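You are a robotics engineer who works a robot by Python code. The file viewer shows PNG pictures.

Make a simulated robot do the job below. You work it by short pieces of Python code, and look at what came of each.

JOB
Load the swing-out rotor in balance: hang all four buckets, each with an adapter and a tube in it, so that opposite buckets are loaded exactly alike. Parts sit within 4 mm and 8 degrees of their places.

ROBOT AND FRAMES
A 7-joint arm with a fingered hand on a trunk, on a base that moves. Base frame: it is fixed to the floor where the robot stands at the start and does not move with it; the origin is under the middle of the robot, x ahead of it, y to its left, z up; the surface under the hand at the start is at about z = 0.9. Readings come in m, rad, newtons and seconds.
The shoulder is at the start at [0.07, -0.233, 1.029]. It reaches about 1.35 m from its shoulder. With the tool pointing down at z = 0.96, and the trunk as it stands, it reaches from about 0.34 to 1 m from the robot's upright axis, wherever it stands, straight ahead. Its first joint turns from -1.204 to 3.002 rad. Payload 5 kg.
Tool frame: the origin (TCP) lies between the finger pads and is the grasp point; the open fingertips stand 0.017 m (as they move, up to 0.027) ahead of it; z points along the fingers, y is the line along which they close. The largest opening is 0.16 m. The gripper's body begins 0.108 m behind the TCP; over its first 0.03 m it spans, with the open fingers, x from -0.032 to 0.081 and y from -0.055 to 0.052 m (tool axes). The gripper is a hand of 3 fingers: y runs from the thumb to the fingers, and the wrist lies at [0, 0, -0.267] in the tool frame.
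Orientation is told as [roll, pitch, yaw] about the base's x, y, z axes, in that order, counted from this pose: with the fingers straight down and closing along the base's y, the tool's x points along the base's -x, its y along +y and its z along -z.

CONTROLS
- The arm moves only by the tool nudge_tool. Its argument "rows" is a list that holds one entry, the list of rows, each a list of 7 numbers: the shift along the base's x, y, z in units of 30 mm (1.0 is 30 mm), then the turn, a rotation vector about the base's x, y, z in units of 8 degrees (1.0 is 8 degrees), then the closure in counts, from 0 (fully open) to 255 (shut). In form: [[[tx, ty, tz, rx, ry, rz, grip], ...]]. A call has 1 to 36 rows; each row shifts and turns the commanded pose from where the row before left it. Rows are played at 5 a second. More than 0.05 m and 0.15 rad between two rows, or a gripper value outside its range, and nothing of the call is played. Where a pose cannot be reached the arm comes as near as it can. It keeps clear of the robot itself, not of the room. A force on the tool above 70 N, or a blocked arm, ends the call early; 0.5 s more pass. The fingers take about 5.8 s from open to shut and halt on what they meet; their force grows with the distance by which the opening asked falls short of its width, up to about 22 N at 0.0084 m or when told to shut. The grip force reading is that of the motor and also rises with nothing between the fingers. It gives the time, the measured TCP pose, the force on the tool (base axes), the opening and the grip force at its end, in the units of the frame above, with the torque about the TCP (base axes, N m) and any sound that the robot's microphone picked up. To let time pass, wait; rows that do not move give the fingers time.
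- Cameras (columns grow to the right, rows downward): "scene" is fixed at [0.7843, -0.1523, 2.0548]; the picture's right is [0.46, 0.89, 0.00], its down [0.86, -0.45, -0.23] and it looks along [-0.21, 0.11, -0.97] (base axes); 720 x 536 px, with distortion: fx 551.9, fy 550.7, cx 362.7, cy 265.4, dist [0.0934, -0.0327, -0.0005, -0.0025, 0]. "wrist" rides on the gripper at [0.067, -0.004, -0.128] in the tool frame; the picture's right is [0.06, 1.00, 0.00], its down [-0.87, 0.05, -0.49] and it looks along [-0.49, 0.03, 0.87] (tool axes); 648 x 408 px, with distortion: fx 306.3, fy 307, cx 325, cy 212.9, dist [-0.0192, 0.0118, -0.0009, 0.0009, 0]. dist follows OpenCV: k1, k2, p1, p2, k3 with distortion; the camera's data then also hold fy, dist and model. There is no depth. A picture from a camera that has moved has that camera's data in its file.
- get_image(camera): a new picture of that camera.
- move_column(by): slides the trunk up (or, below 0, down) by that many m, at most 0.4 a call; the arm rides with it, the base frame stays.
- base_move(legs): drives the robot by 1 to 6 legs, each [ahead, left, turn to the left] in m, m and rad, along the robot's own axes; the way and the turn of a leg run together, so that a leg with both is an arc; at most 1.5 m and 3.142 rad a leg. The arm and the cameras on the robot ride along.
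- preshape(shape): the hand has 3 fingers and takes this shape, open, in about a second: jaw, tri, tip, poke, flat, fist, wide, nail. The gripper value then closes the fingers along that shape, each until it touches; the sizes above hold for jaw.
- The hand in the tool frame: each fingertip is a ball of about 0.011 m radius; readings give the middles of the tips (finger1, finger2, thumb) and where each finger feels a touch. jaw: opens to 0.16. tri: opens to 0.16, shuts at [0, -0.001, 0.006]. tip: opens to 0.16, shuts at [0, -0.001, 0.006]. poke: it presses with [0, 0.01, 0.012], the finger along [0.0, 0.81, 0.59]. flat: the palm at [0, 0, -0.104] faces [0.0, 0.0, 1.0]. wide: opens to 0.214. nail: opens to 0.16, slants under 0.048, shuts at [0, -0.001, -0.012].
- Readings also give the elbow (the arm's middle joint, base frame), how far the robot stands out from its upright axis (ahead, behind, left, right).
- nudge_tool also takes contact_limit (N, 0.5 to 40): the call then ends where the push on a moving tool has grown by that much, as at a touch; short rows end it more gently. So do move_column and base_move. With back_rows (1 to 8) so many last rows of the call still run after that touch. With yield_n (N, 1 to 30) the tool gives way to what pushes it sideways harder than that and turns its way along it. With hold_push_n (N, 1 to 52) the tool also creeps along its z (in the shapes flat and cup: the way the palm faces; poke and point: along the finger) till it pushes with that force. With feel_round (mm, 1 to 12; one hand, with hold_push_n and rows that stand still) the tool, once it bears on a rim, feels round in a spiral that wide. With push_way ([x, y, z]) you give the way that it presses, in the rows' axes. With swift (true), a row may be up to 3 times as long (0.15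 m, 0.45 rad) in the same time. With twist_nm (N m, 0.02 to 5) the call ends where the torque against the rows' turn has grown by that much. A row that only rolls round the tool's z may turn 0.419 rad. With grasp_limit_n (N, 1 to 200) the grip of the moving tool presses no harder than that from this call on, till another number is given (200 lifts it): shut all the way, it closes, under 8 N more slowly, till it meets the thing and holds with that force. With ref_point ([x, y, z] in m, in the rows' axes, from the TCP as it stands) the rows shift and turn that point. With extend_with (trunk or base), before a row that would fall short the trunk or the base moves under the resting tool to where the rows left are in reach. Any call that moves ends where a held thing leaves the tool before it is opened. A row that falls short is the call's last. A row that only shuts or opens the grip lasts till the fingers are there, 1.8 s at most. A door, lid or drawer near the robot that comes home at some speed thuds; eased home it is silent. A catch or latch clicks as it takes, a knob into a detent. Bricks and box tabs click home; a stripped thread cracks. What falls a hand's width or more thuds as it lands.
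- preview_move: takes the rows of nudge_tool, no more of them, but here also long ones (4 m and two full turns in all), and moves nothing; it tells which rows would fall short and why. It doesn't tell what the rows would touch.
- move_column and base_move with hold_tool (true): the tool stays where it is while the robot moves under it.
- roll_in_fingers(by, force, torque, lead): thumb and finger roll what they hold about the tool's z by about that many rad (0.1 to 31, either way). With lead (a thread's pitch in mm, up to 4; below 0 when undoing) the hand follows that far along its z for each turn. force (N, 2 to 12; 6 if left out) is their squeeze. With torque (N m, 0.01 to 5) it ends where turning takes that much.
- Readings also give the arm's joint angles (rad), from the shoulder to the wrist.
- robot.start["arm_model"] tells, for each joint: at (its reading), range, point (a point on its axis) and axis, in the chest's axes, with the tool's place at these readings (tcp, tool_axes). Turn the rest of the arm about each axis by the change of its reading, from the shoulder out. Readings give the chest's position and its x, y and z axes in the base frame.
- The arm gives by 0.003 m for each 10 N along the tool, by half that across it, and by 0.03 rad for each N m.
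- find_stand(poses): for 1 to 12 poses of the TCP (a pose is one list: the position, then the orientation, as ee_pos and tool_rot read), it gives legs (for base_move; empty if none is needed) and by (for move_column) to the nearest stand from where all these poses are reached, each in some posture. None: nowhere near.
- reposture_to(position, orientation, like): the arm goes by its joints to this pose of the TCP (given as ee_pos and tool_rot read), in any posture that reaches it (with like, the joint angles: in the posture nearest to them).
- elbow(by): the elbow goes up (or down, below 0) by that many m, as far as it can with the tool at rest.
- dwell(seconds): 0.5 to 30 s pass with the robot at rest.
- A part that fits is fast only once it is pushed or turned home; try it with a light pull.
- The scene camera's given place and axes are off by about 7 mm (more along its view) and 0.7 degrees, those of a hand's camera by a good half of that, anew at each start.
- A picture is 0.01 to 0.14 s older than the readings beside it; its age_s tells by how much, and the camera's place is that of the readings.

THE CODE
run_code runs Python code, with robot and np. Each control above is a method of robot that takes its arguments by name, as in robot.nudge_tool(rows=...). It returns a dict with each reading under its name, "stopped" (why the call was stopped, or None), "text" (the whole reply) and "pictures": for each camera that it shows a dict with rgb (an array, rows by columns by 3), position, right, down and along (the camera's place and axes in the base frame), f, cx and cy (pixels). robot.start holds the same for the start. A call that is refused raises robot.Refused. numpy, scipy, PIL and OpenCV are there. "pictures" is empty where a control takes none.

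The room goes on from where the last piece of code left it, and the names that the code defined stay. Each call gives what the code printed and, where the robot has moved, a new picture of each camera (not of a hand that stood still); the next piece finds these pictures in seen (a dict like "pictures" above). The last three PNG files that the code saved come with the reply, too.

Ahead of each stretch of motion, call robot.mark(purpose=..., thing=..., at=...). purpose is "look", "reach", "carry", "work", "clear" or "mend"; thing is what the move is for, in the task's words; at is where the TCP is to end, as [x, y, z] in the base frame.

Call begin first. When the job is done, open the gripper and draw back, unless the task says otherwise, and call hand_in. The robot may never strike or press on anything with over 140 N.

Request:
begin()

```text
The code runs in /workdir/runs/start0.
time_s: 0.0
ee_pos: [0.7935, 0.1042, 1.2078]
tool_rot: [0.001, 0.001, 0.0]
wrist_force: [0.4, -0.5, -0.1]
wrist_torque: [-0.01, 0.0, -0.02]
grip_width: 0.1597
gripper_force: 0.0
shape: jaw
fingertips: [[0.0154, 0.0894, 0.0069], [-0.0146, 0.0903, 0.0073], [-0.0004, -0.0919, 0.0052]]
joint angles: [2.567, -0.202, -2.45, 1.025, -1.464, 1.349, 0.798]
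elbow: [0.3896, -0.0973, 1.4683]
trunk travel left (down, up): [-0.419, 0.521]
robot x, y, heading: [-0.0011, -0.001, -0.001]
stands out: [0.853, 0.28, 0.28, 0.316]
chest position: [0.0038, -0.0004, 1.0281]
chest axes: [[1.0, 0.0, -0.0042], [0.0, 1.0, 0.0008], [0.0042, -0.0008, 1.0]]
at 0 s; pictures: scene, wrist
```

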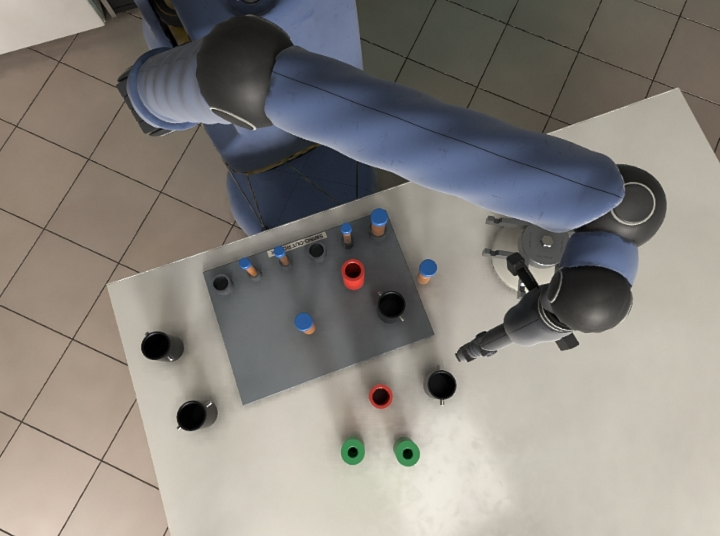

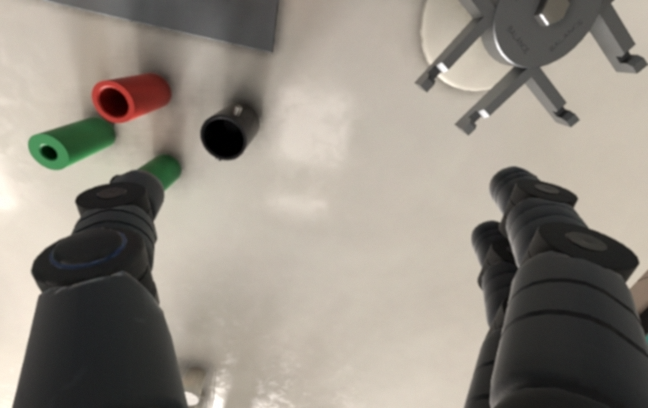

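```python
from PIL import Image
import cv2
print(robot.start.keys())
print(robot.start['arm_model'])
P=robot.start['pictures']
for k,v in P.items():
    print(k,{a:(b if a!='rgb' else b.shape) for a,b in v.items()})
def crop(pic,box,s,name):
    im=Image.fromarray(pic['rgb']).crop(box)
    im=im.resize((im.width*s,im.height*s),Image.BICUBIC); im.save(name)
crop(P['scene'],(190,190,470,350),5,'a.png')
crop(P['scene'],(120,280,480,490),4,'b.png')
crop(P['wrist'],(390,0,648,160),5,'c.png')
```

```text
dict_keys(['stopped', 'text', 'time_s', 'ee_pos', 'tool_rot', 'wrist_force', 'wrist_torque', 'grip_width', 'gripper_force', 'shape', 'fingertips', 'joint angles', 'elbow', 'trunk travel left (down, up)', 'robot x, y, heading', 'stands out', 'chest position', 'chest axes', 'pictures', 'arm_model'])
{'at': [2.56773, -0.20298, -2.44957, 1.02398, -1.46363, 1.34931, 0.79744], 'range': [[-1.15192, 2.96706], [-0.40143, 2.56563], [-2.56563, 2.56563], [0.03491, 2.51327], [-1.46608, 1.46608], [-2.00713, 2.00713], [-3.00197, 3.00197]], 'point': [[0.0657, -0.1445, 0.0009], [0.0657, -0.2324, 0.001], [0.1547, -0.1983, 0.1399], [0.3842, -0.0953, 0.4444], [0.7161, 0.1699, 0.4732], [0.7821, 0.1056, 0.453], [0.7825, 0.1056, 0.398]], 'axis': [[0.0, -1.0, 0.0008], [0.8421, -0.0004, -0.5394], [0.5283, 0.2023, 0.8246], [-0.621, 0.7544, 0.2128], [0.1501, -0.152, 0.9769], [0.6985, 0.7156, 0.004], [0.0073, -0.0015, -1.0]], 'slides': [False, False, False, False, False, False, False], 'tcp': [0.784, 0.1052, 0.1863], 'tool_axes': [[-1.0, -0.0001, -0.0073], [-0.0001, 1.0, -0.0015], [0.0073, -0.0015, -1.0]]}
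scene {'position': array([ 0.7843, -0.1523,  2.0548]), 'right': array([0.4628, 0.8865, 0.    ]), 'down': array([ 0.8619, -0.4499, -0.2338]), 'along': array([-0.2073,  0.1082, -0.9723]), 'f': 551.9, 'cx': 362.7, 'cy': 265.4, 'fy': 550.7, 'dist': array([ 0.0934, -0.0327, -0.0005, -0.0025,  0.    ]), 'model': 'radial', 'age_s': 0.133, 'rgb': (536, 720, 3)}
wrist {'position': array([0.7276, 0.0994, 1.3363]), 'right': array([-6.150e-02,  9.982e-01,  4.000e-04]), 'down': array([0.8701, 0.0534, 0.49  ]), 'along': array([ 0.4891,  0.0305, -0.8717]), 'f': 306.3, 'cx': 325.0, 'cy': 212.9, 'fy': 307.0, 'dist': array([-0.0192,  0.0118, -0.0009,  0.0009,  0.    ]), 'model': 'radial', 'age_s': 0.121, 'rgb': (408, 648, 3)}
at 0 s; pictures: a.png, b.png, c.png
```

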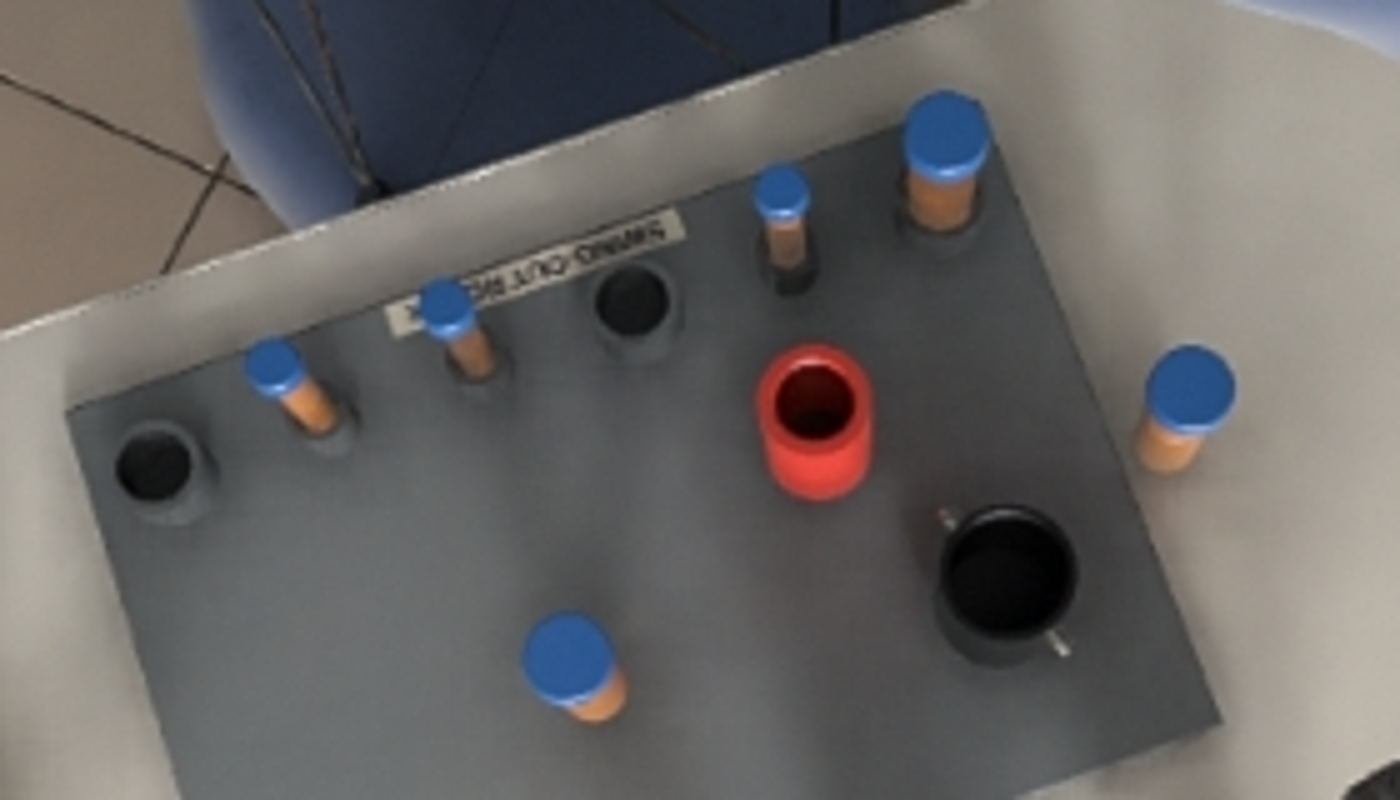

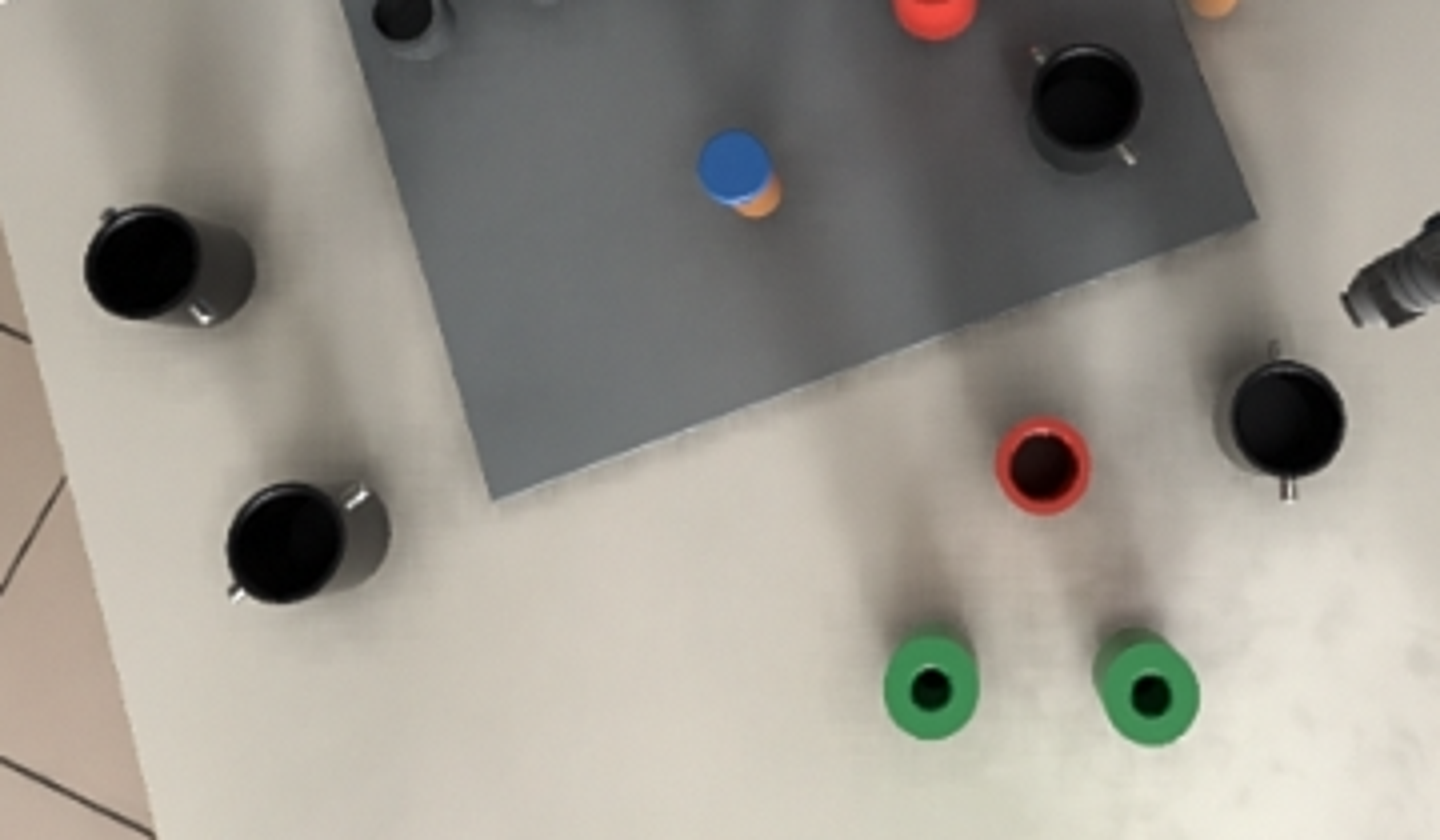

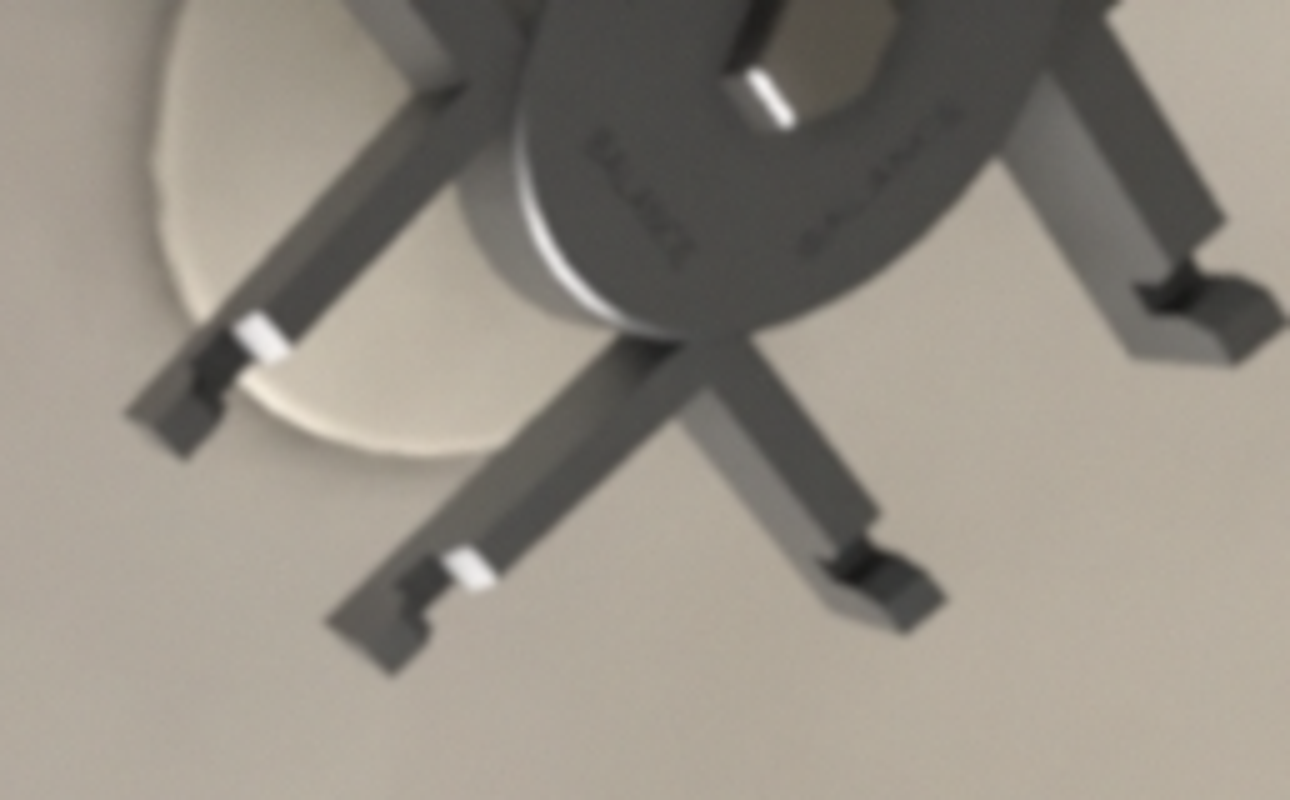

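```python
from scipy.spatial.transform import Rotation as Rot
def K(p): return np.array([[p['f'],0,p['cx']],[0,p['fy'],p['cy']],[0,0,1.]])
def Rc(p):
    M=np.array([p['right'],p['down'],p['along']]).T
    u,s,vt=np.linalg.svd(M); return u@vt
def ray(p,uv):
    n=cv2.undistortPoints(np.array(uv,float).reshape(-1,1,2),K(p),np.array(p['dist'])).reshape(-1,2)
    d=(Rc(p)@np.c_[n,np.ones(len(n))].T).T
    d/=np.linalg.norm(d,axis=1)[:,None]
    return d[0] if np.ndim(uv)==1 else d
def onz(p,uv,z):
    d=ray(p,uv); o=np.array(p['position'])
    t=(z-o[2])/d[...,2]
    return o+d*np.asarray(t)[...,None]
def proj(p,X):
    X=np.array(X,float); Xc=(X.reshape(-1,3)-p['position'])@Rc(p)
    uv,_=cv2.projectPoints(Xc,np.zeros(3),np.zeros(3),K(p),np.array(p['dist']))
    uv=uv.reshape(-1,2); return uv[0] if X.ndim==1 else uv
def tri(obs):
    A=np.zeros((3,3));b=np.zeros(3)
    for p,uv in obs:
        d=ray(p,uv);M=np.eye(3)-np.outer(d,d);A+=M;b+=M@p['position']
    X=np.linalg.solve(A,b)
    return X,[np.round(proj(p,X)-uv,1) for p,uv in obs]
np.set_printoptions(precision=4,suppress=True,linewidth=150)
S0=P['scene'];W0=P['wrist']
print('red',tri([(S0,(380.4,396.2)),(W0,(113,102))]))
print('green',tri([(S0,(352.3,452)),(W0,(48,152))]))
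print('bucket',tri([(S0,(441.6,384.3)),(W0,(223,138))]))
print('nut',tri([(S0,(547,241)),(W0,(555,8))]))
ims=[robot.get_image(camera='scene') for i in range(6)]
print(ims[0].keys())
a=[i['pictures']['scene']['rgb'].astype(float) for i in ims]
print(np.std(a[0]-a[1]), ims[-1].get('time_s'))
SA=dict(S0);SA['rgb']=np.mean(a,0).round().astype(np.uint8)
def tiles(pic,cs,r,s,name,nc=3):
    n=len(cs);nr=(n+nc-1)//nc
    out=Image.new('RGB',(2*r*s*nc,2*r*s*nr))
    for i,c in enumerate(cs):
        c=np.round(c).astype(int)
        im=Image.fromarray(pic['rgb']).crop((c[0]-r,c[1]-r,c[0]+r,c[1]+r)).resize((2*r*s,2*r*s),Image.BICUBIC)
        out.paste(im,((i%nc)*2*r*s,(i//nc)*2*r*s))
    out.save(name)
tiles(SA,[(250,270),(283,258),(347,236),(379,223),(427,272),(305,323)],20,11,'a.png')
crop(SA,(470,190,610,310),8,'b.png')
```

```text
red (array([ 0.7964, -0.1211,  0.9989]), [array([0.2, 0.2]), array([-0.3, -0.5])])
green (array([ 0.8578, -0.2119,  0.9977]), [array([-0.2, -0.2]), array([0.2, 0.3])])
bucket (array([ 0.8297, -0.0095,  0.9949]), [array([0., 0.]), array([-0., -0.])])
nut (array([0.685 , 0.3145, 0.9905]), [array([0.7, 0.9]), array([ 0.8, -2.9])])
dict_keys(['stopped', 'text', 'taken', 'pictures'])
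1.107716207046422 None
at 0 s; pictures: a.png, b.png
```

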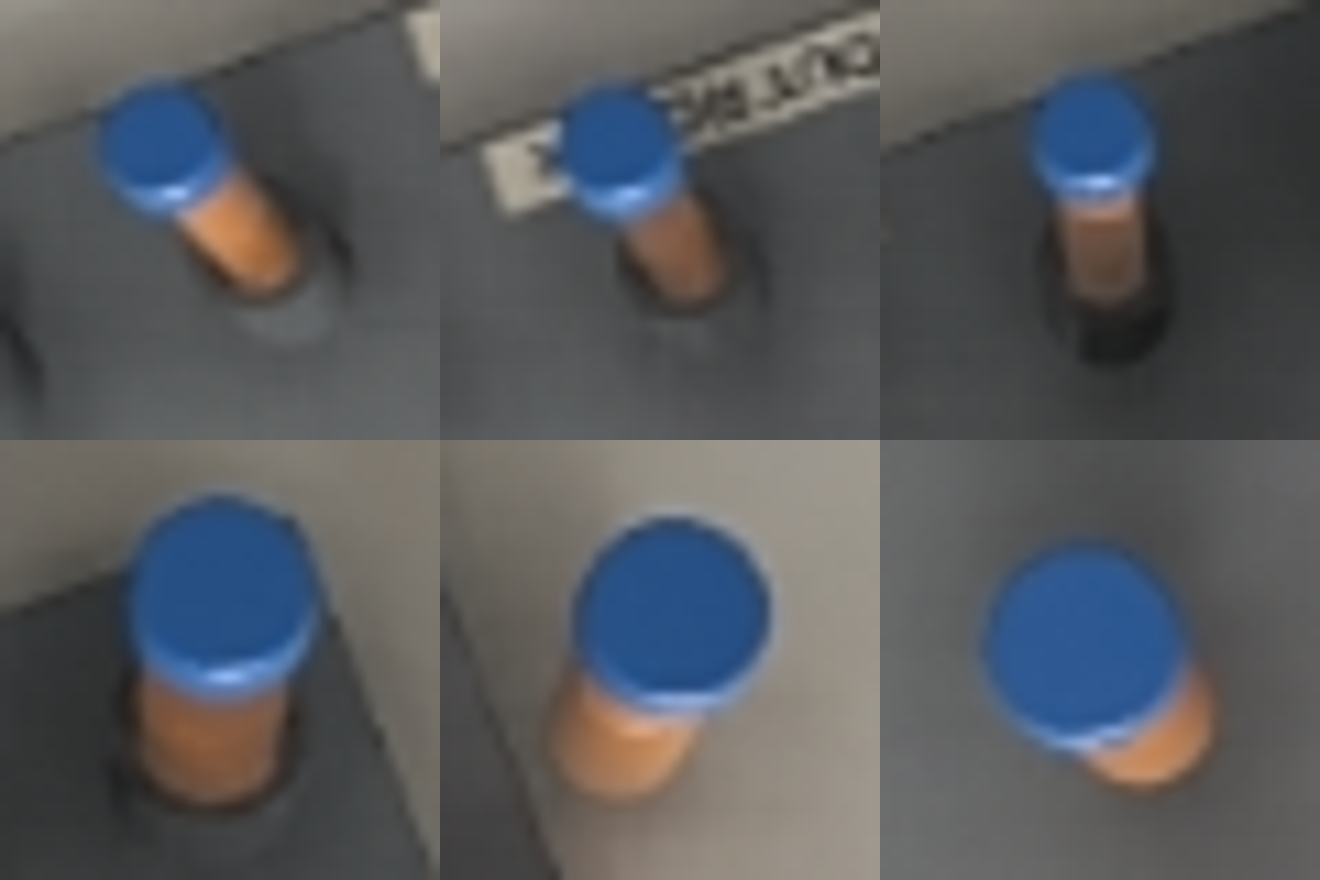

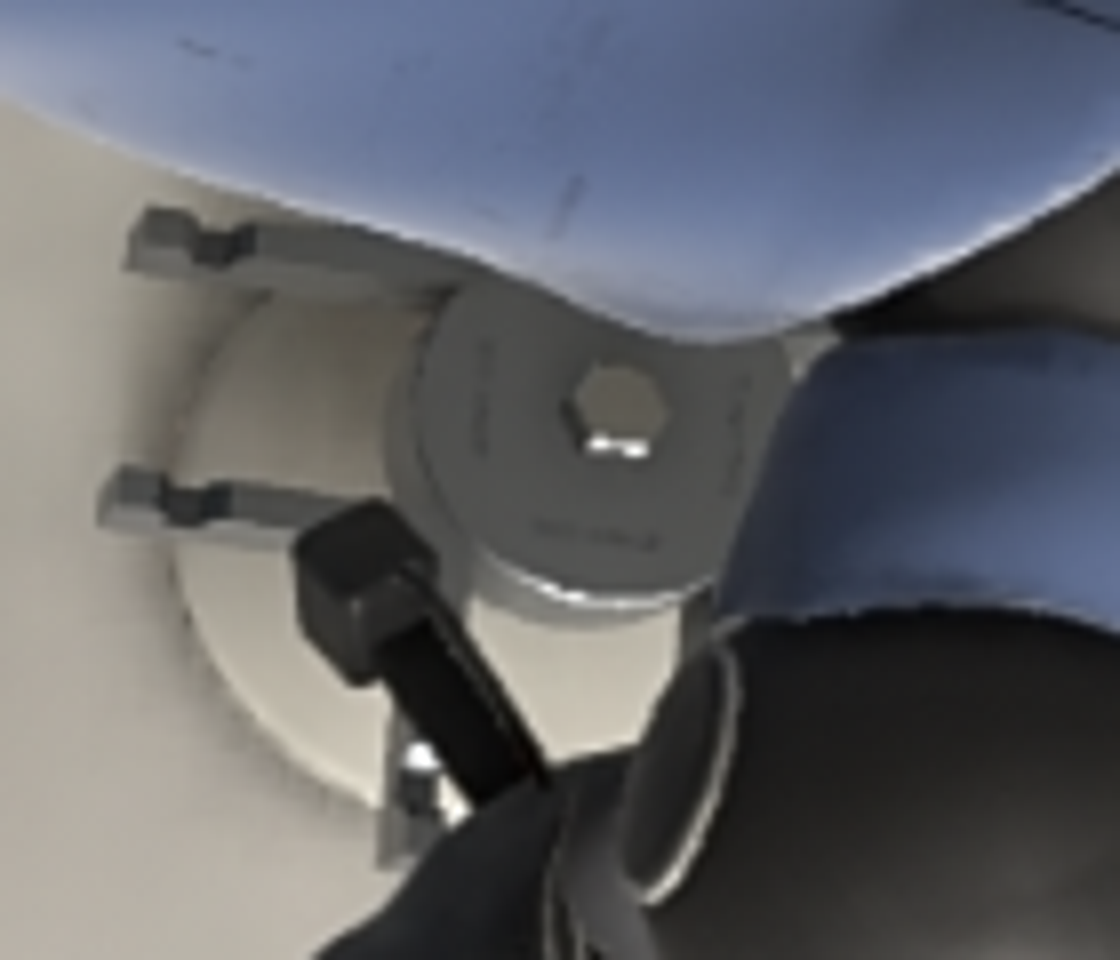

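```python
print('tip',tri([(S0,(470+398/8-.5,190+868/8-.5)),(W0,(390+186/5-.5,462/5-.5))]))
print('chamf',tri([(S0,(470+422/8-.5,190+757/8-.5)),(W0,(390+262/5-.5,338/5-.5))]))
print('mat corner',tri([(S0,(433.8,334)),(W0,(273.5,51))]))
pts={'B1':((155,345.3),.995),'B2':((191,415.3),.995),'B3':((391.3,303.8),.998),'B4':((441.6,384.3),.995),
'R1':((352.5,269.8),1.0),'R2':((380.4,396.2),.998),'G1':((352.3,452),.998),'G2':((407.5,453.3),.998),
's1':((244,262.6),1.02),'s2':((278.6,250.6),1.02),'s3':((345.8,227.5),1.02),'L1':((378.7,216.3),1.02),'L2':((427.8,266.8),1.02),'L3':((303.3,320.8),1.02),
'm1':((203,272),.9),'m2':((243,404.5),.9),'m3':((433.8,334),.9),'t1':((108,284),.9),'t2':((679,88),.9),'nut':((547,241),1.03)}
for k,(uv,z) in pts.items(): print(k,onz(S0,uv,z), np.linalg.norm(onz(S0,uv,z)-onz(S0,np.array(uv)+[1,0],z)))
tiles(SA,[(158,345),(194,415),(391,304),(441,385)],28,10,'a.png',2)
crop(W0,(10,60,290,200),5,'b.png')
```

```text
tip (array([0.7586, 0.1824, 1.0686]), [array([ 1.4, -0.6]), array([-3.3, -0.7])])
chamf (array([0.7395, 0.191 , 1.0813]), [array([-1.1,  0.5]), array([2.9, 0.4])])
mat corner (array([0.7401, 0.0372, 0.9168]), [array([0.7, 0.7]), array([-0.4, -1.8])])
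B1 [ 0.5152 -0.4519  0.995 ] 0.0018341996433356438
B2 [ 0.6637 -0.4426  0.995 ] 0.0017963641737790282
B3 [ 0.6526 -0.0211  0.998 ] 0.0019362566616260798
B4 [ 0.8297 -0.0095  0.995 ] 0.0018645521000991002
R1 [ 0.5581 -0.0568  1.    ] 0.001961253696676093
R2 [ 0.7959 -0.1212  0.998 ] 0.0018548114476497626
G1 [ 0.8582 -0.2117  0.998 ] 0.0018041608398536738
G2 [ 0.9062 -0.1245  0.998 ] 0.0018028358961803723
s1 [ 0.4534 -0.2366  1.02  ] 0.0019011311126120839
s2 [ 0.4623 -0.1677  1.02  ] 0.0019242107289683757
s3 [ 0.4805 -0.0311  1.02  ] 0.0019585012887274726
L1 [0.4899 0.0369 1.02  ] 0.001969413271859713
L2 [0.6242 0.0727 1.02  ] 0.001923134120973561
L3 [ 0.6072 -0.1856  1.02  ] 0.001872694010163166
m1 [ 0.3939 -0.3314  0.9   ] 0.002091444663920036
m2 [ 0.6824 -0.37    0.9   ] 0.001990435689635419
m3 [0.7375 0.0395 0.9   ] 0.0020814768233322575
t1 [ 0.3274 -0.5145  0.9   ] 0.0020202789857606826
t2 [0.5034 0.8017 0.9   ] 0.002177262467273138
nut [0.6866 0.297  1.03  ] 0.001884278005958733
at 0 s; pictures: a.png, b.png
```

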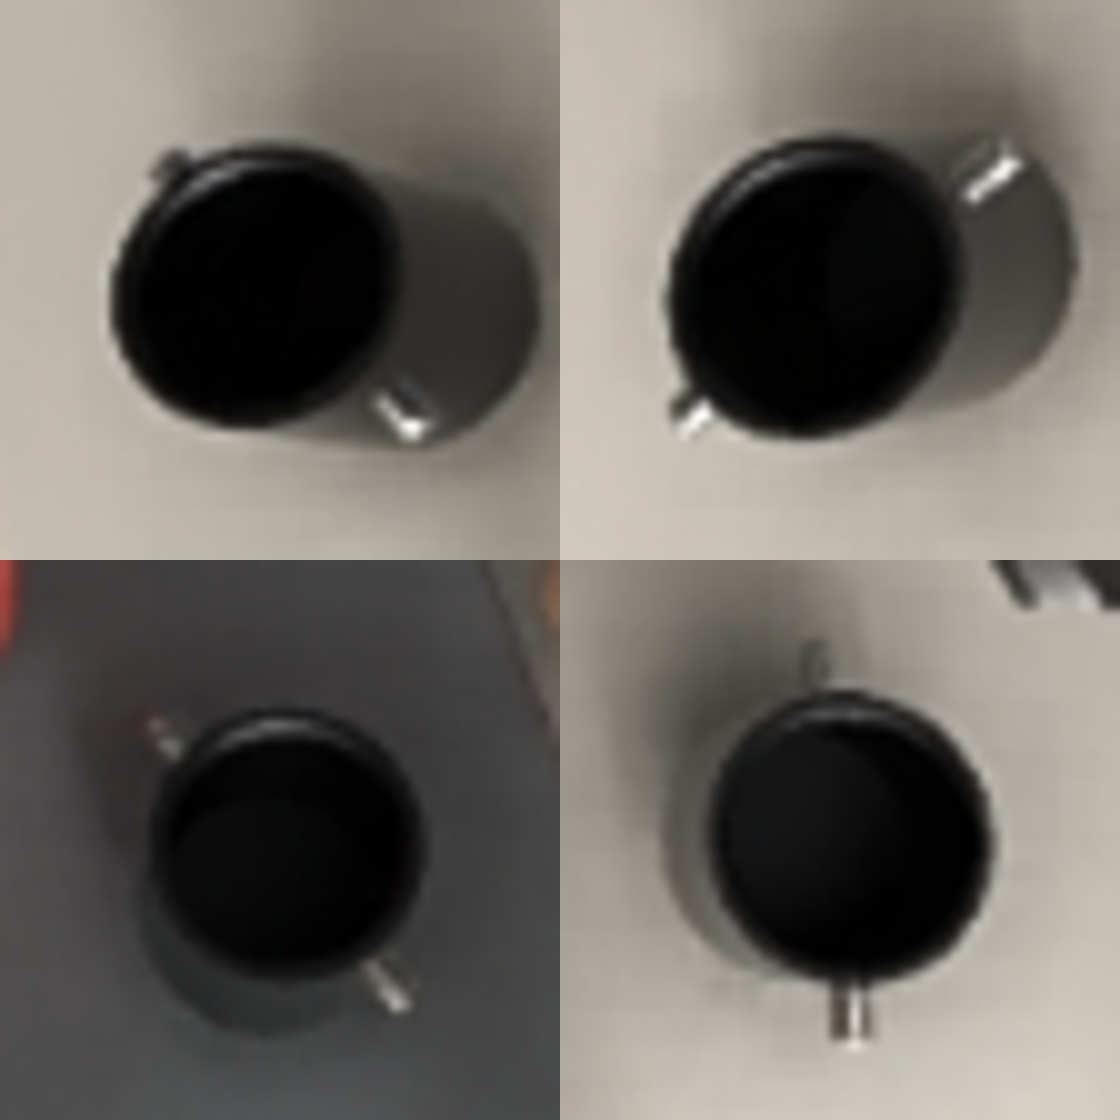

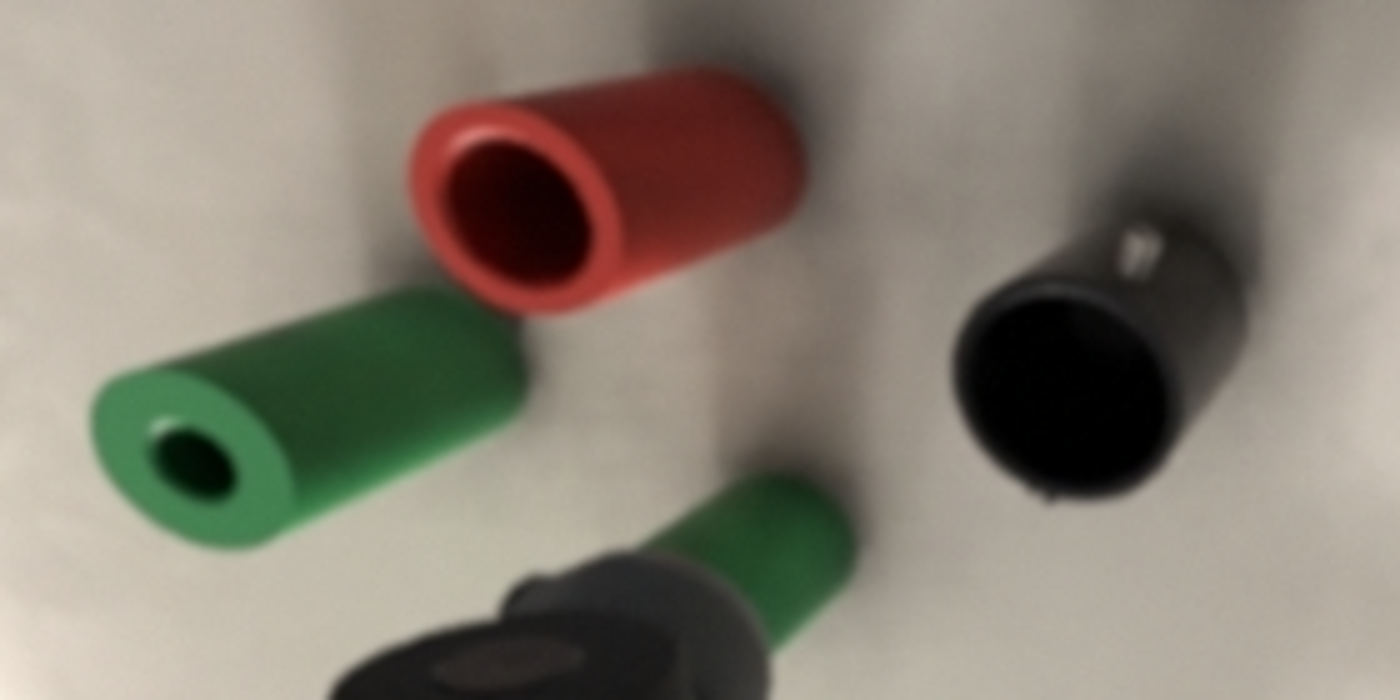

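```python
from PIL import ImageDraw
def snap(cam,n=4):
    ims=[robot.get_image(camera=cam)['pictures'][cam] for i in range(n)]
    p=dict(ims[-1]);p['f32']=np.mean([i['rgb'].astype(np.float32) for i in ims],0);p['rgb']=p['f32'].round().astype(np.uint8)
    return p
def view(pic,box,s,name,gam=1.0,lines=(),pts=(),grid=10):
    a=pic.get('f32',pic['rgb']).astype(np.float32)
    a=(255*(a/255)**gam)
    x0,y0,x1,y1=[int(round(b)) for b in box]
    M=np.array([[s,0,(-x0+.5)*s-.5],[0,s,(-y0+.5)*s-.5]],float)
    b=cv2.warpAffine(a,M,((x1-x0)*s,(y1-y0)*s),flags=cv2.INTER_CUBIC).clip(0,255).astype(np.uint8)
    im=Image.fromarray(b);d=ImageDraw.Draw(im)
    T=lambda uv:((uv[0]-x0+.5)*s-.5,(uv[1]-y0+.5)*s-.5)
    if grid:
        for u in range((x0//grid+1)*grid,x1,grid):
            X=T((u,0))[0];d.line([X,0,X,8],fill='yellow');d.text((X+2,8),str(u),fill='yellow')
            for v in range((y0//grid+1)*grid,y1,grid):
                Y=T((0,v))[1];d.point([(X,Y),(X+1,Y),(X,Y+1),(X-1,Y),(X,Y-1)],fill='yellow')
        for v in range((y0//grid+1)*grid,y1,grid):
            Y=T((0,v))[1];d.line([0,Y,8,Y],fill='yellow');d.text((10,Y-5),str(v),fill='yellow')
    for L in lines: d.line([T(q) for q in L],fill=(0,255,255))
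    for q in pts:
        X,Y=T(q);d.ellipse([X-2,Y-2,X+2,Y+2],fill=(255,0,255))
    if name: im.save(name)
    return im
WA=snap('wrist',6)
view(WA,(405,40,525,140),11,'a.png',.7)
view(WA,(520,0,648,135),9,'b.png',.7)
view(WA,(440,0,620,80),8,'c.png',.7)
```

```text
at 0 s; pictures: a.png, b.png, c.png
```

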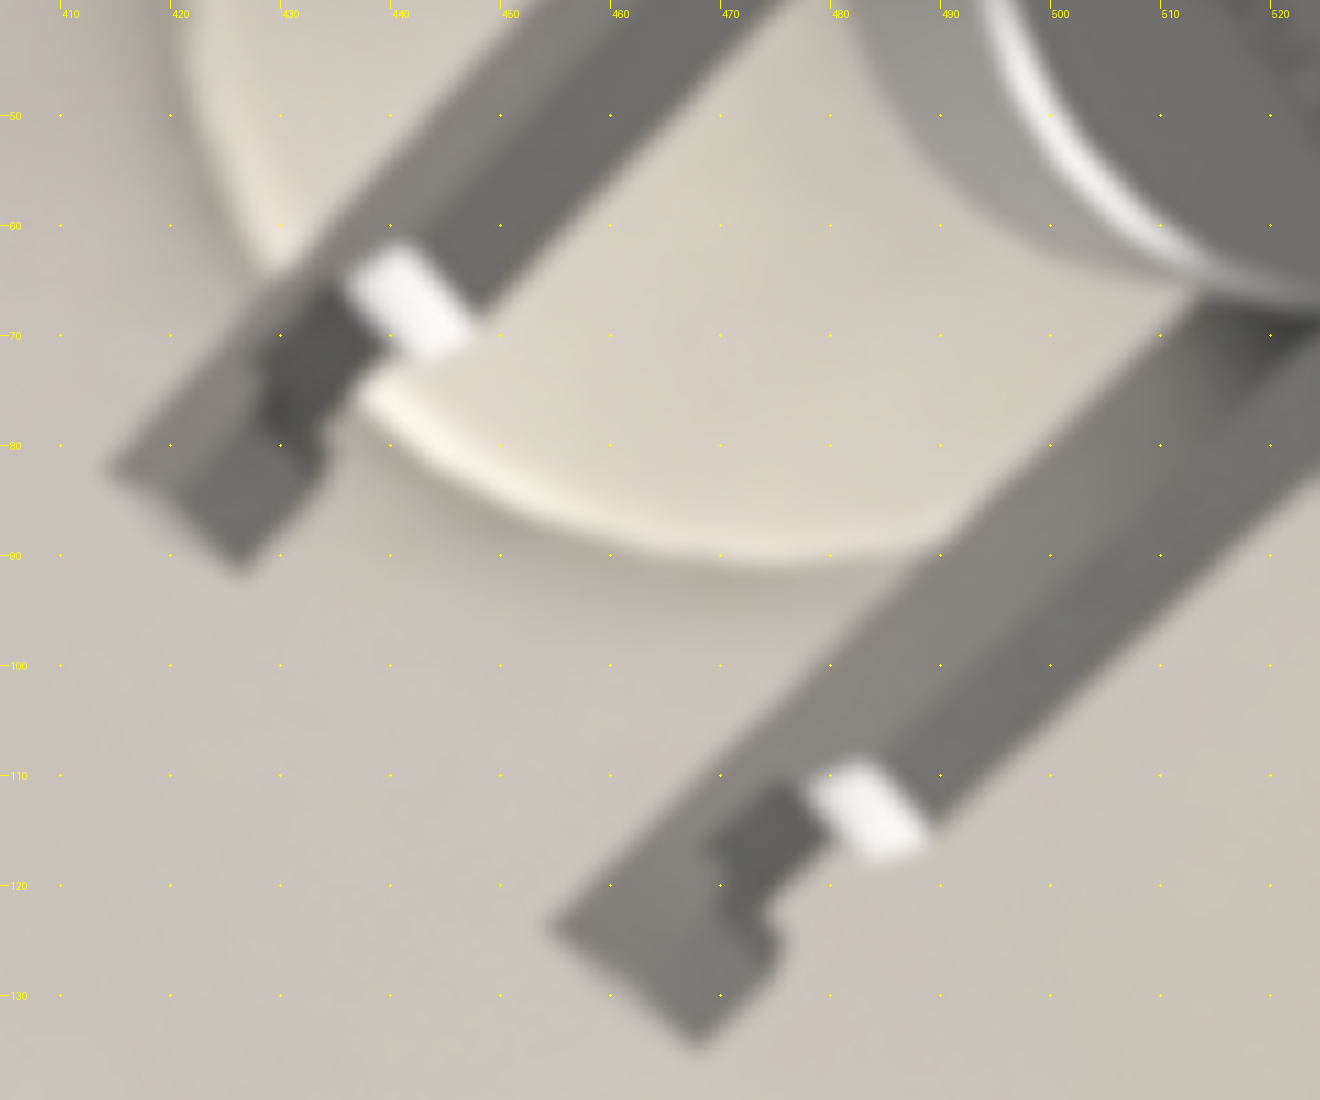

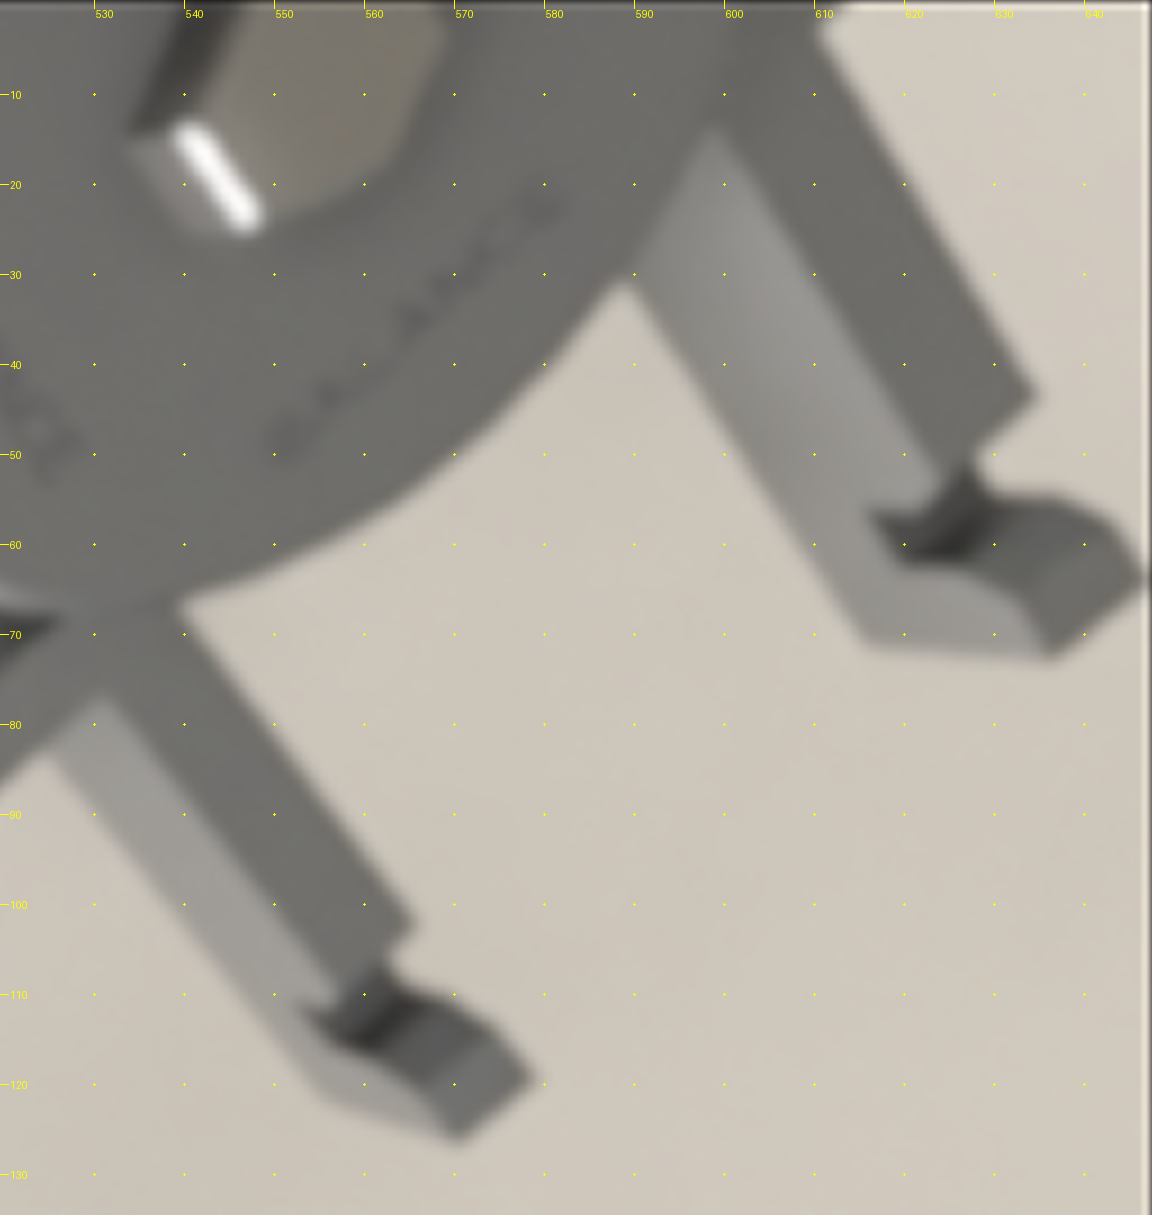

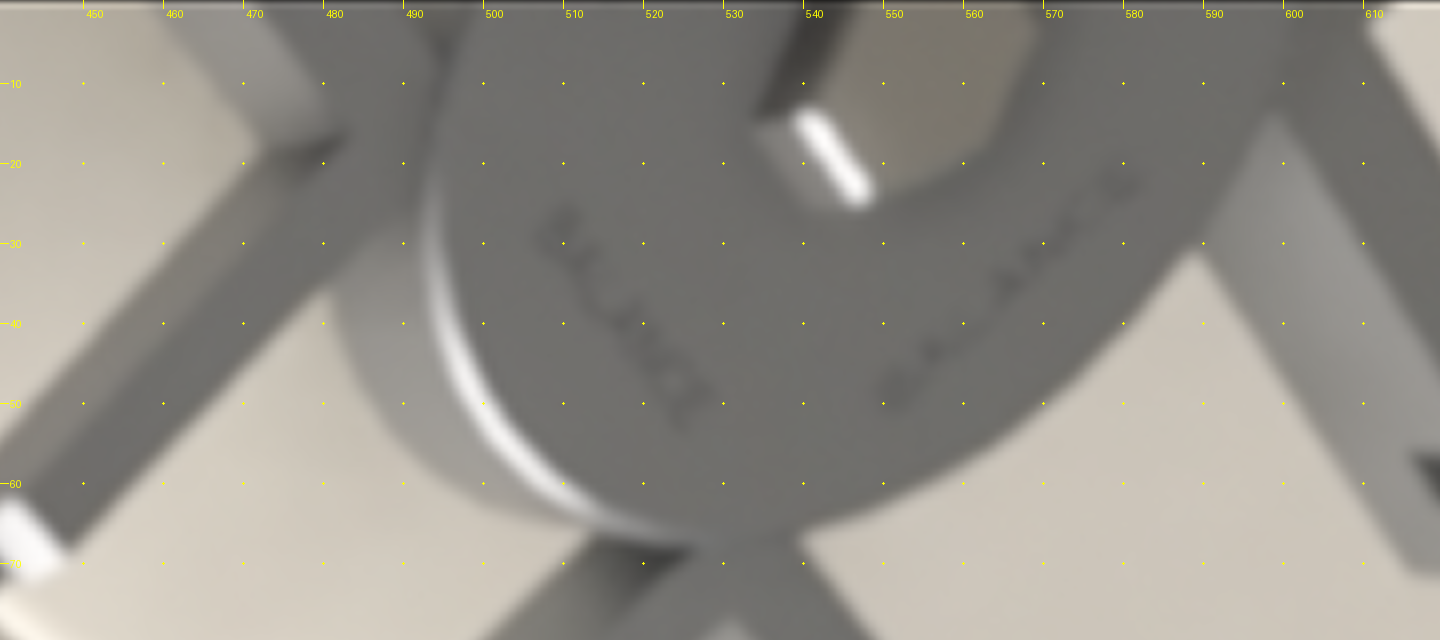

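```python
from scipy.optimize import least_squares
# rotor points: (fork k, radial name, lateral name/sign, z name)
def rp(m,k,r,w,z):
    a=m['th']+k*np.pi/2;e=np.array([np.cos(a),np.sin(a),0]);n=np.array([-np.sin(a),np.cos(a),0])
    return np.array([m['cx'],m['cy'],z])+r*e+w*n
names=['cx','cy','th','zt','h','L','w1','w2','rc','rn1','rn2','dn']
def res(x):
    m=dict(zip(names,x));zt=m['zt'];zb=zt-m['h'];zn=zt-m['dn'];L=m['L'];w1=m['w1'];w2=m['w2']
    o=[(WA,(0,L,-w1,zt),(426.5,92.3)),(WA,(0,L,-w2,zt),(420,85.5)),(WA,(0,L,-w2,zb),(413.6,82.2)),
       (WA,(0,L,w2,zt),(468,135.3)),(WA,(0,L,w1,zb),(453.7,124)),
       (WA,(1,L,-w2,zt),(570.3,127)),(WA,(1,L,-w1,zt),(579.5,119.5)),(WA,(1,L,-w2,zb),(555.3,122)),
       (WA,(1,L,w1,zt),(636.3,73)),(WA,(1,L,w2,zt),(647.3,64)),(WA,(1,L,w1,zb),(615.3,71.5)),
       (WA,(1,m['rc'],w2,zt),(635.3,43.7)),(WA,(1,m['rc'],-w1,zt),(566,102.2)),(WA,(0,m['rc'],-w1,zt),(448.5,68.5)),(WA,(0,m['rc'],w2,zt),(490,115)),
       (WA,(0,w2,w2,zt),(531,76.5)),(WA,(0,w2,-w2,zt),(483,16.5)),(WA,(1,w2,w2,zt),(610.3,3.5)),
       (WA,(1,m['rn1'],w1,zn),(615.3,56)),(WA,(1,m['rn2'],w1,zn),(619.5,62.3)),(WA,(1,m['rn1'],-w2,zn),(552,110.5)),
       (SA,(0,L,-w2,zb),(470+376/8-.5,190+864/8-.5)),(SA,(-1,L,w2,zb),(470+98/8-.5,190+528/8-.5)),(SA,(-1,L,-w1,zb),(470+121/8-.5,190+270/8-.5)),
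       (SA,(-1,L,-w2,zt),(470+146/8-.5,190+205/8-.5)),(SA,(-1,L,w1,zt),(470+119/8-.5,190+465/8-.5))]
    return np.concatenate([proj(p,rp(m,*a))-uv for p,a,uv in o])
r=least_squares(res,[.69,.28,-.6,1.07,.02,.105,.028,.036,.08,.083,.09,.01])
M0=dict(zip(names,r.x));print({k:round(v,4) for k,v in M0.items()},np.degrees(M0['th']));print(r.fun.round(1))
for dz in (0,.002,.004,.006):
    q=onz(WA,[(493,30),(499,52),(513,64),(530,67.5),(550,63),(570,50.5),(588,30.5),(598,13)],M0['zt']+dz)
    print(dz,np.linalg.norm(q[:,:2]-[M0['cx'],M0['cy']],axis=1))
# pins
for k,c,t,a,b in [('B1',(158,345),(0,0),(166,160),(424,432)),('B2',(194,415),(560,0),(674,425),(1008,150)),('B3',(391,304),(0,560),(147,722),(402,1008)),('B4',(441,385),(560,560),(815,640),(853,1043))]:
    f=lambda q:(c[0]-28+(q[0]-t[0])/10-.5,c[1]-28+(q[1]-t[1])/10-.5)
    A=onz(SA,f(a),.975);B=onz(SA,f(b),.975);d=B-A
    print(k,(A+B)/2,np.linalg.norm(d),np.degrees(np.arctan2(d[1],d[0])))
```

```text
{'cx': np.float64(0.6896), 'cy': np.float64(0.3047), 'th': np.float64(-0.6468), 'zt': np.float64(0.9956), 'h': np.float64(0.0235), 'L': np.float64(0.1192), 'w1': np.float64(0.0297), 'w2': np.float64(0.0405), 'rc': np.float64(0.0909), 'rn1': np.float64(0.095), 'rn2': np.float64(0.1038), 'dn': np.float64(0.0114)} -37.059172528399245
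[ 0.8 -1.1  0.5 -1.6  1.  -0.9  0.2 -0.5  0.7 -0.5 -0.5  0.1 -0.4  0.1  0.5  0.2 -0.4  0.9  0.1  0.8  1.1  0.5 -0.3  0.2  0.  -0.3  0.3  0.1 -0.4
  0.1  0.2  0.2  1.4 -1.   1.  -0.3  0.3  0.2 -0.1  0.  -0.3 -0.2 -1.1  5.2 -1.7  2.8 -0.5  2.3 -0.5  1.8 -1.2  2.5]
0 [0.0486 0.0493 0.0488 0.0486 0.0485 0.0483 0.0482 0.0485]
0.002 [0.0496 0.05   0.0491 0.0485 0.0479 0.0473 0.0469 0.047 ]
0.004 [0.0505 0.0507 0.0495 0.0484 0.0473 0.0463 0.0455 0.0455]
0.006 [0.0514 0.0514 0.0498 0.0483 0.0467 0.0453 0.0442 0.044 ]
B1 [ 0.5149 -0.4515  0.975 ] 0.07443817830130031 17.936366256568824
B2 [ 0.6635 -0.4436  0.975 ] 0.0746499432163086 102.65626377432535
B3 [ 0.6521 -0.0227  0.975 ] 0.07577848974042799 13.44264162227216
B4 [ 0.8293 -0.0099  0.975 ] 0.07469833849449509 -24.129458515852075
at 0 s; pictures: none, as the robot has not moved
```

```python
last=robot.start
R0=np.diag([-1.,1,-1])
def Rtool(r): return Rot.from_euler('xyz',r['tool_rot']).as_matrix()@R0
def cnt(w): return float(np.clip(255*(1-w/0.16),0,255))
G=[0.]
def show(r):
    print({k:r[k] for k in r if k in('stopped','time_s','ee_pos','tool_rot','wrist_force','wrist_torque','grip_width','gripper_force','fingertips','joint angles') or 'touch' in k or 'mean' in k or 'sound' in k})
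def wrap(a): return (a+np.pi)%(2*np.pi)-np.pi
def plan(wps,yaw=None,grip=None,v=0.032,rad=0.04,turn=(0,1),gspan=(0,1),dyaw=None,start=None,nmin=2,tilt=(0,0)):
    st=start or last
    pts=[np.array(st['ee_pos'],float)]+[np.array(w,float) for w in wps]
    C=[pts[0]]
    for i in range(1,len(pts)-1):
        a,b,c=pts[i-1:i+2];la=np.linalg.norm(b-a);lc=np.linalg.norm(c-b)
        p=b+(a-b)/la*min(rad,la/2);q=b+(c-b)/lc*min(rad,lc/2)
        C+=[(1-t)**2*p+2*t*(1-t)*b+t*t*q for t in np.linspace(0,1,12)]
    C=np.array(C+[pts[-1]]);s=np.r_[0,np.cumsum(np.linalg.norm(np.diff(C,axis=0),axis=1))];Ltot=s[-1]
    e0=np.array(st['tool_rot'],float)
    if dyaw is not None: dy=np.radians(dyaw)
    elif yaw is not None: dy=wrap(np.radians(yaw)-e0[2])
    else: dy=None
    g0=G[0];g1=g0 if grip is None else grip
    n=max(nmin,int(np.ceil(1.3*Ltot/v)),int(np.ceil(abs(g1-g0)/8.8/(gspan[1]-gspan[0]))))
    def ease(t,a=.23):
        t=np.clip(t,0,1);vm=1/(1-a)
        return np.where(t<a,vm*t*t/(2*a),np.where(t>1-a,1-vm*(1-t)**2/(2*a),vm*(t-a/2)))
    while True:
        t=np.linspace(0,1,n+1);u=ease(t)
        X=np.array([np.interp(u*Ltot,s,C[:,k]) for k in range(3)]).T
        w=ease((t-turn[0])/(turn[1]-turn[0]),.15)
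        if dy is None: rv=np.zeros((n,3))
        else:
            Rs=[Rot.from_euler('xyz',[e0[0]*(1-k)+tilt[0]*k,e0[1]*(1-k)+tilt[1]*k,e0[2]+dy*k]) for k in w]
            rv=np.array([(Rs[i+1]*Rs[i].inv()).as_rotvec() for i in range(n)])
        if np.linalg.norm(rv,axis=1).max()<0.14 and np.linalg.norm(np.diff(X,axis=0),axis=1).max()<0.048: break
        n+=1
    g=g0+(g1-g0)*np.clip((t[1:]-gspan[0])/(gspan[1]-gspan[0]),0,1)
    return np.c_[np.diff(X,axis=0)/0.03,np.degrees(rv)/8,g]
LOG=[]
def play(rows,quiet=False,**kw):
    global last
    rows=np.array(rows,float)
    for i in range(0,len(rows),36):
        r=robot.nudge_tool(rows=[rows[i:i+36].tolist()],**kw);last=r;G[0]=float(rows[i:i+36][-1,6]);LOG.append({k:v for k,v in r.items() if k!='pictures'})
        if r['stopped']: break
    if not quiet: print(r['text'])
    return r
def prev(rows): 
    r=robot.preview_move(rows=[np.array(rows).tolist()]);print(r['text']);return r
V={}
def keep(name,scene=False):
    p=snap('wrist',3);p['ee']=np.array(last['ee_pos']);p['Rt']=Rtool(last);p['tips']=np.array(last['fingertips']);V[name]=p
    if scene: V['S'+name]=snap('scene',4)
    return p
WA['ee']=np.array(last['ee_pos']);WA['Rt']=Rtool(last);WA['tips']=np.array(last['fingertips']);V['0']=WA
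rows=plan([(0.8295,-0.0097,1.075)],yaw=-24,grip=cnt(0.09))
print(len(rows));prev(rows)
robot.mark(purpose='reach',thing='first bucket',at=[0.8295,-0.0097,1.0])
play(rows);keep('1',True)
view(V['S1'],(470,170,630,320),8,'a.png',.8)
```

```text
13
every row is in reach
fingertips at the last pose, as now bent (base frame): [[0.852, 0.078, 1.069], [0.879, 0.066, 1.069], [0.791, -0.094, 1.071]]
time_s: 3.9
ee_pos: [0.8285, -0.009, 1.0759]
tool_rot: [-0.002, 0.002, -0.413]
wrist_force: [-0.2, 0.2, 0.0]
wrist_torque: [-0.02, -0.01, -0.01]
grip_width: 0.0894
gripper_force: 0.1
shape: jaw
fingertips: [[0.0155, 0.0552, 0.006], [-0.0155, 0.0551, 0.0059], [-0.0006, -0.0573, 0.005]]
joint angles: [2.443, 0.105, -2.271, 1.344, -1.264, 0.96, 1.484]
elbow: [0.451, -0.2648, 1.4452]
joints allow a turn about the tool's z of: [1.571, -4.712]
trunk travel left (down, up): [-0.419, 0.521]
robot x, y, heading: [-0.0011, -0.001, -0.001]
stands out: [0.893, 0.28, 0.28, 0.362]
chest position: [0.0039, -0.0022, 1.0294]
chest axes: [[1.0, 0.0, -0.0045], [0.0, 1.0, 0.0018], [0.0045, -0.0018, 1.0]]
at 4 s; pictures: scene, wrist, a.png
```

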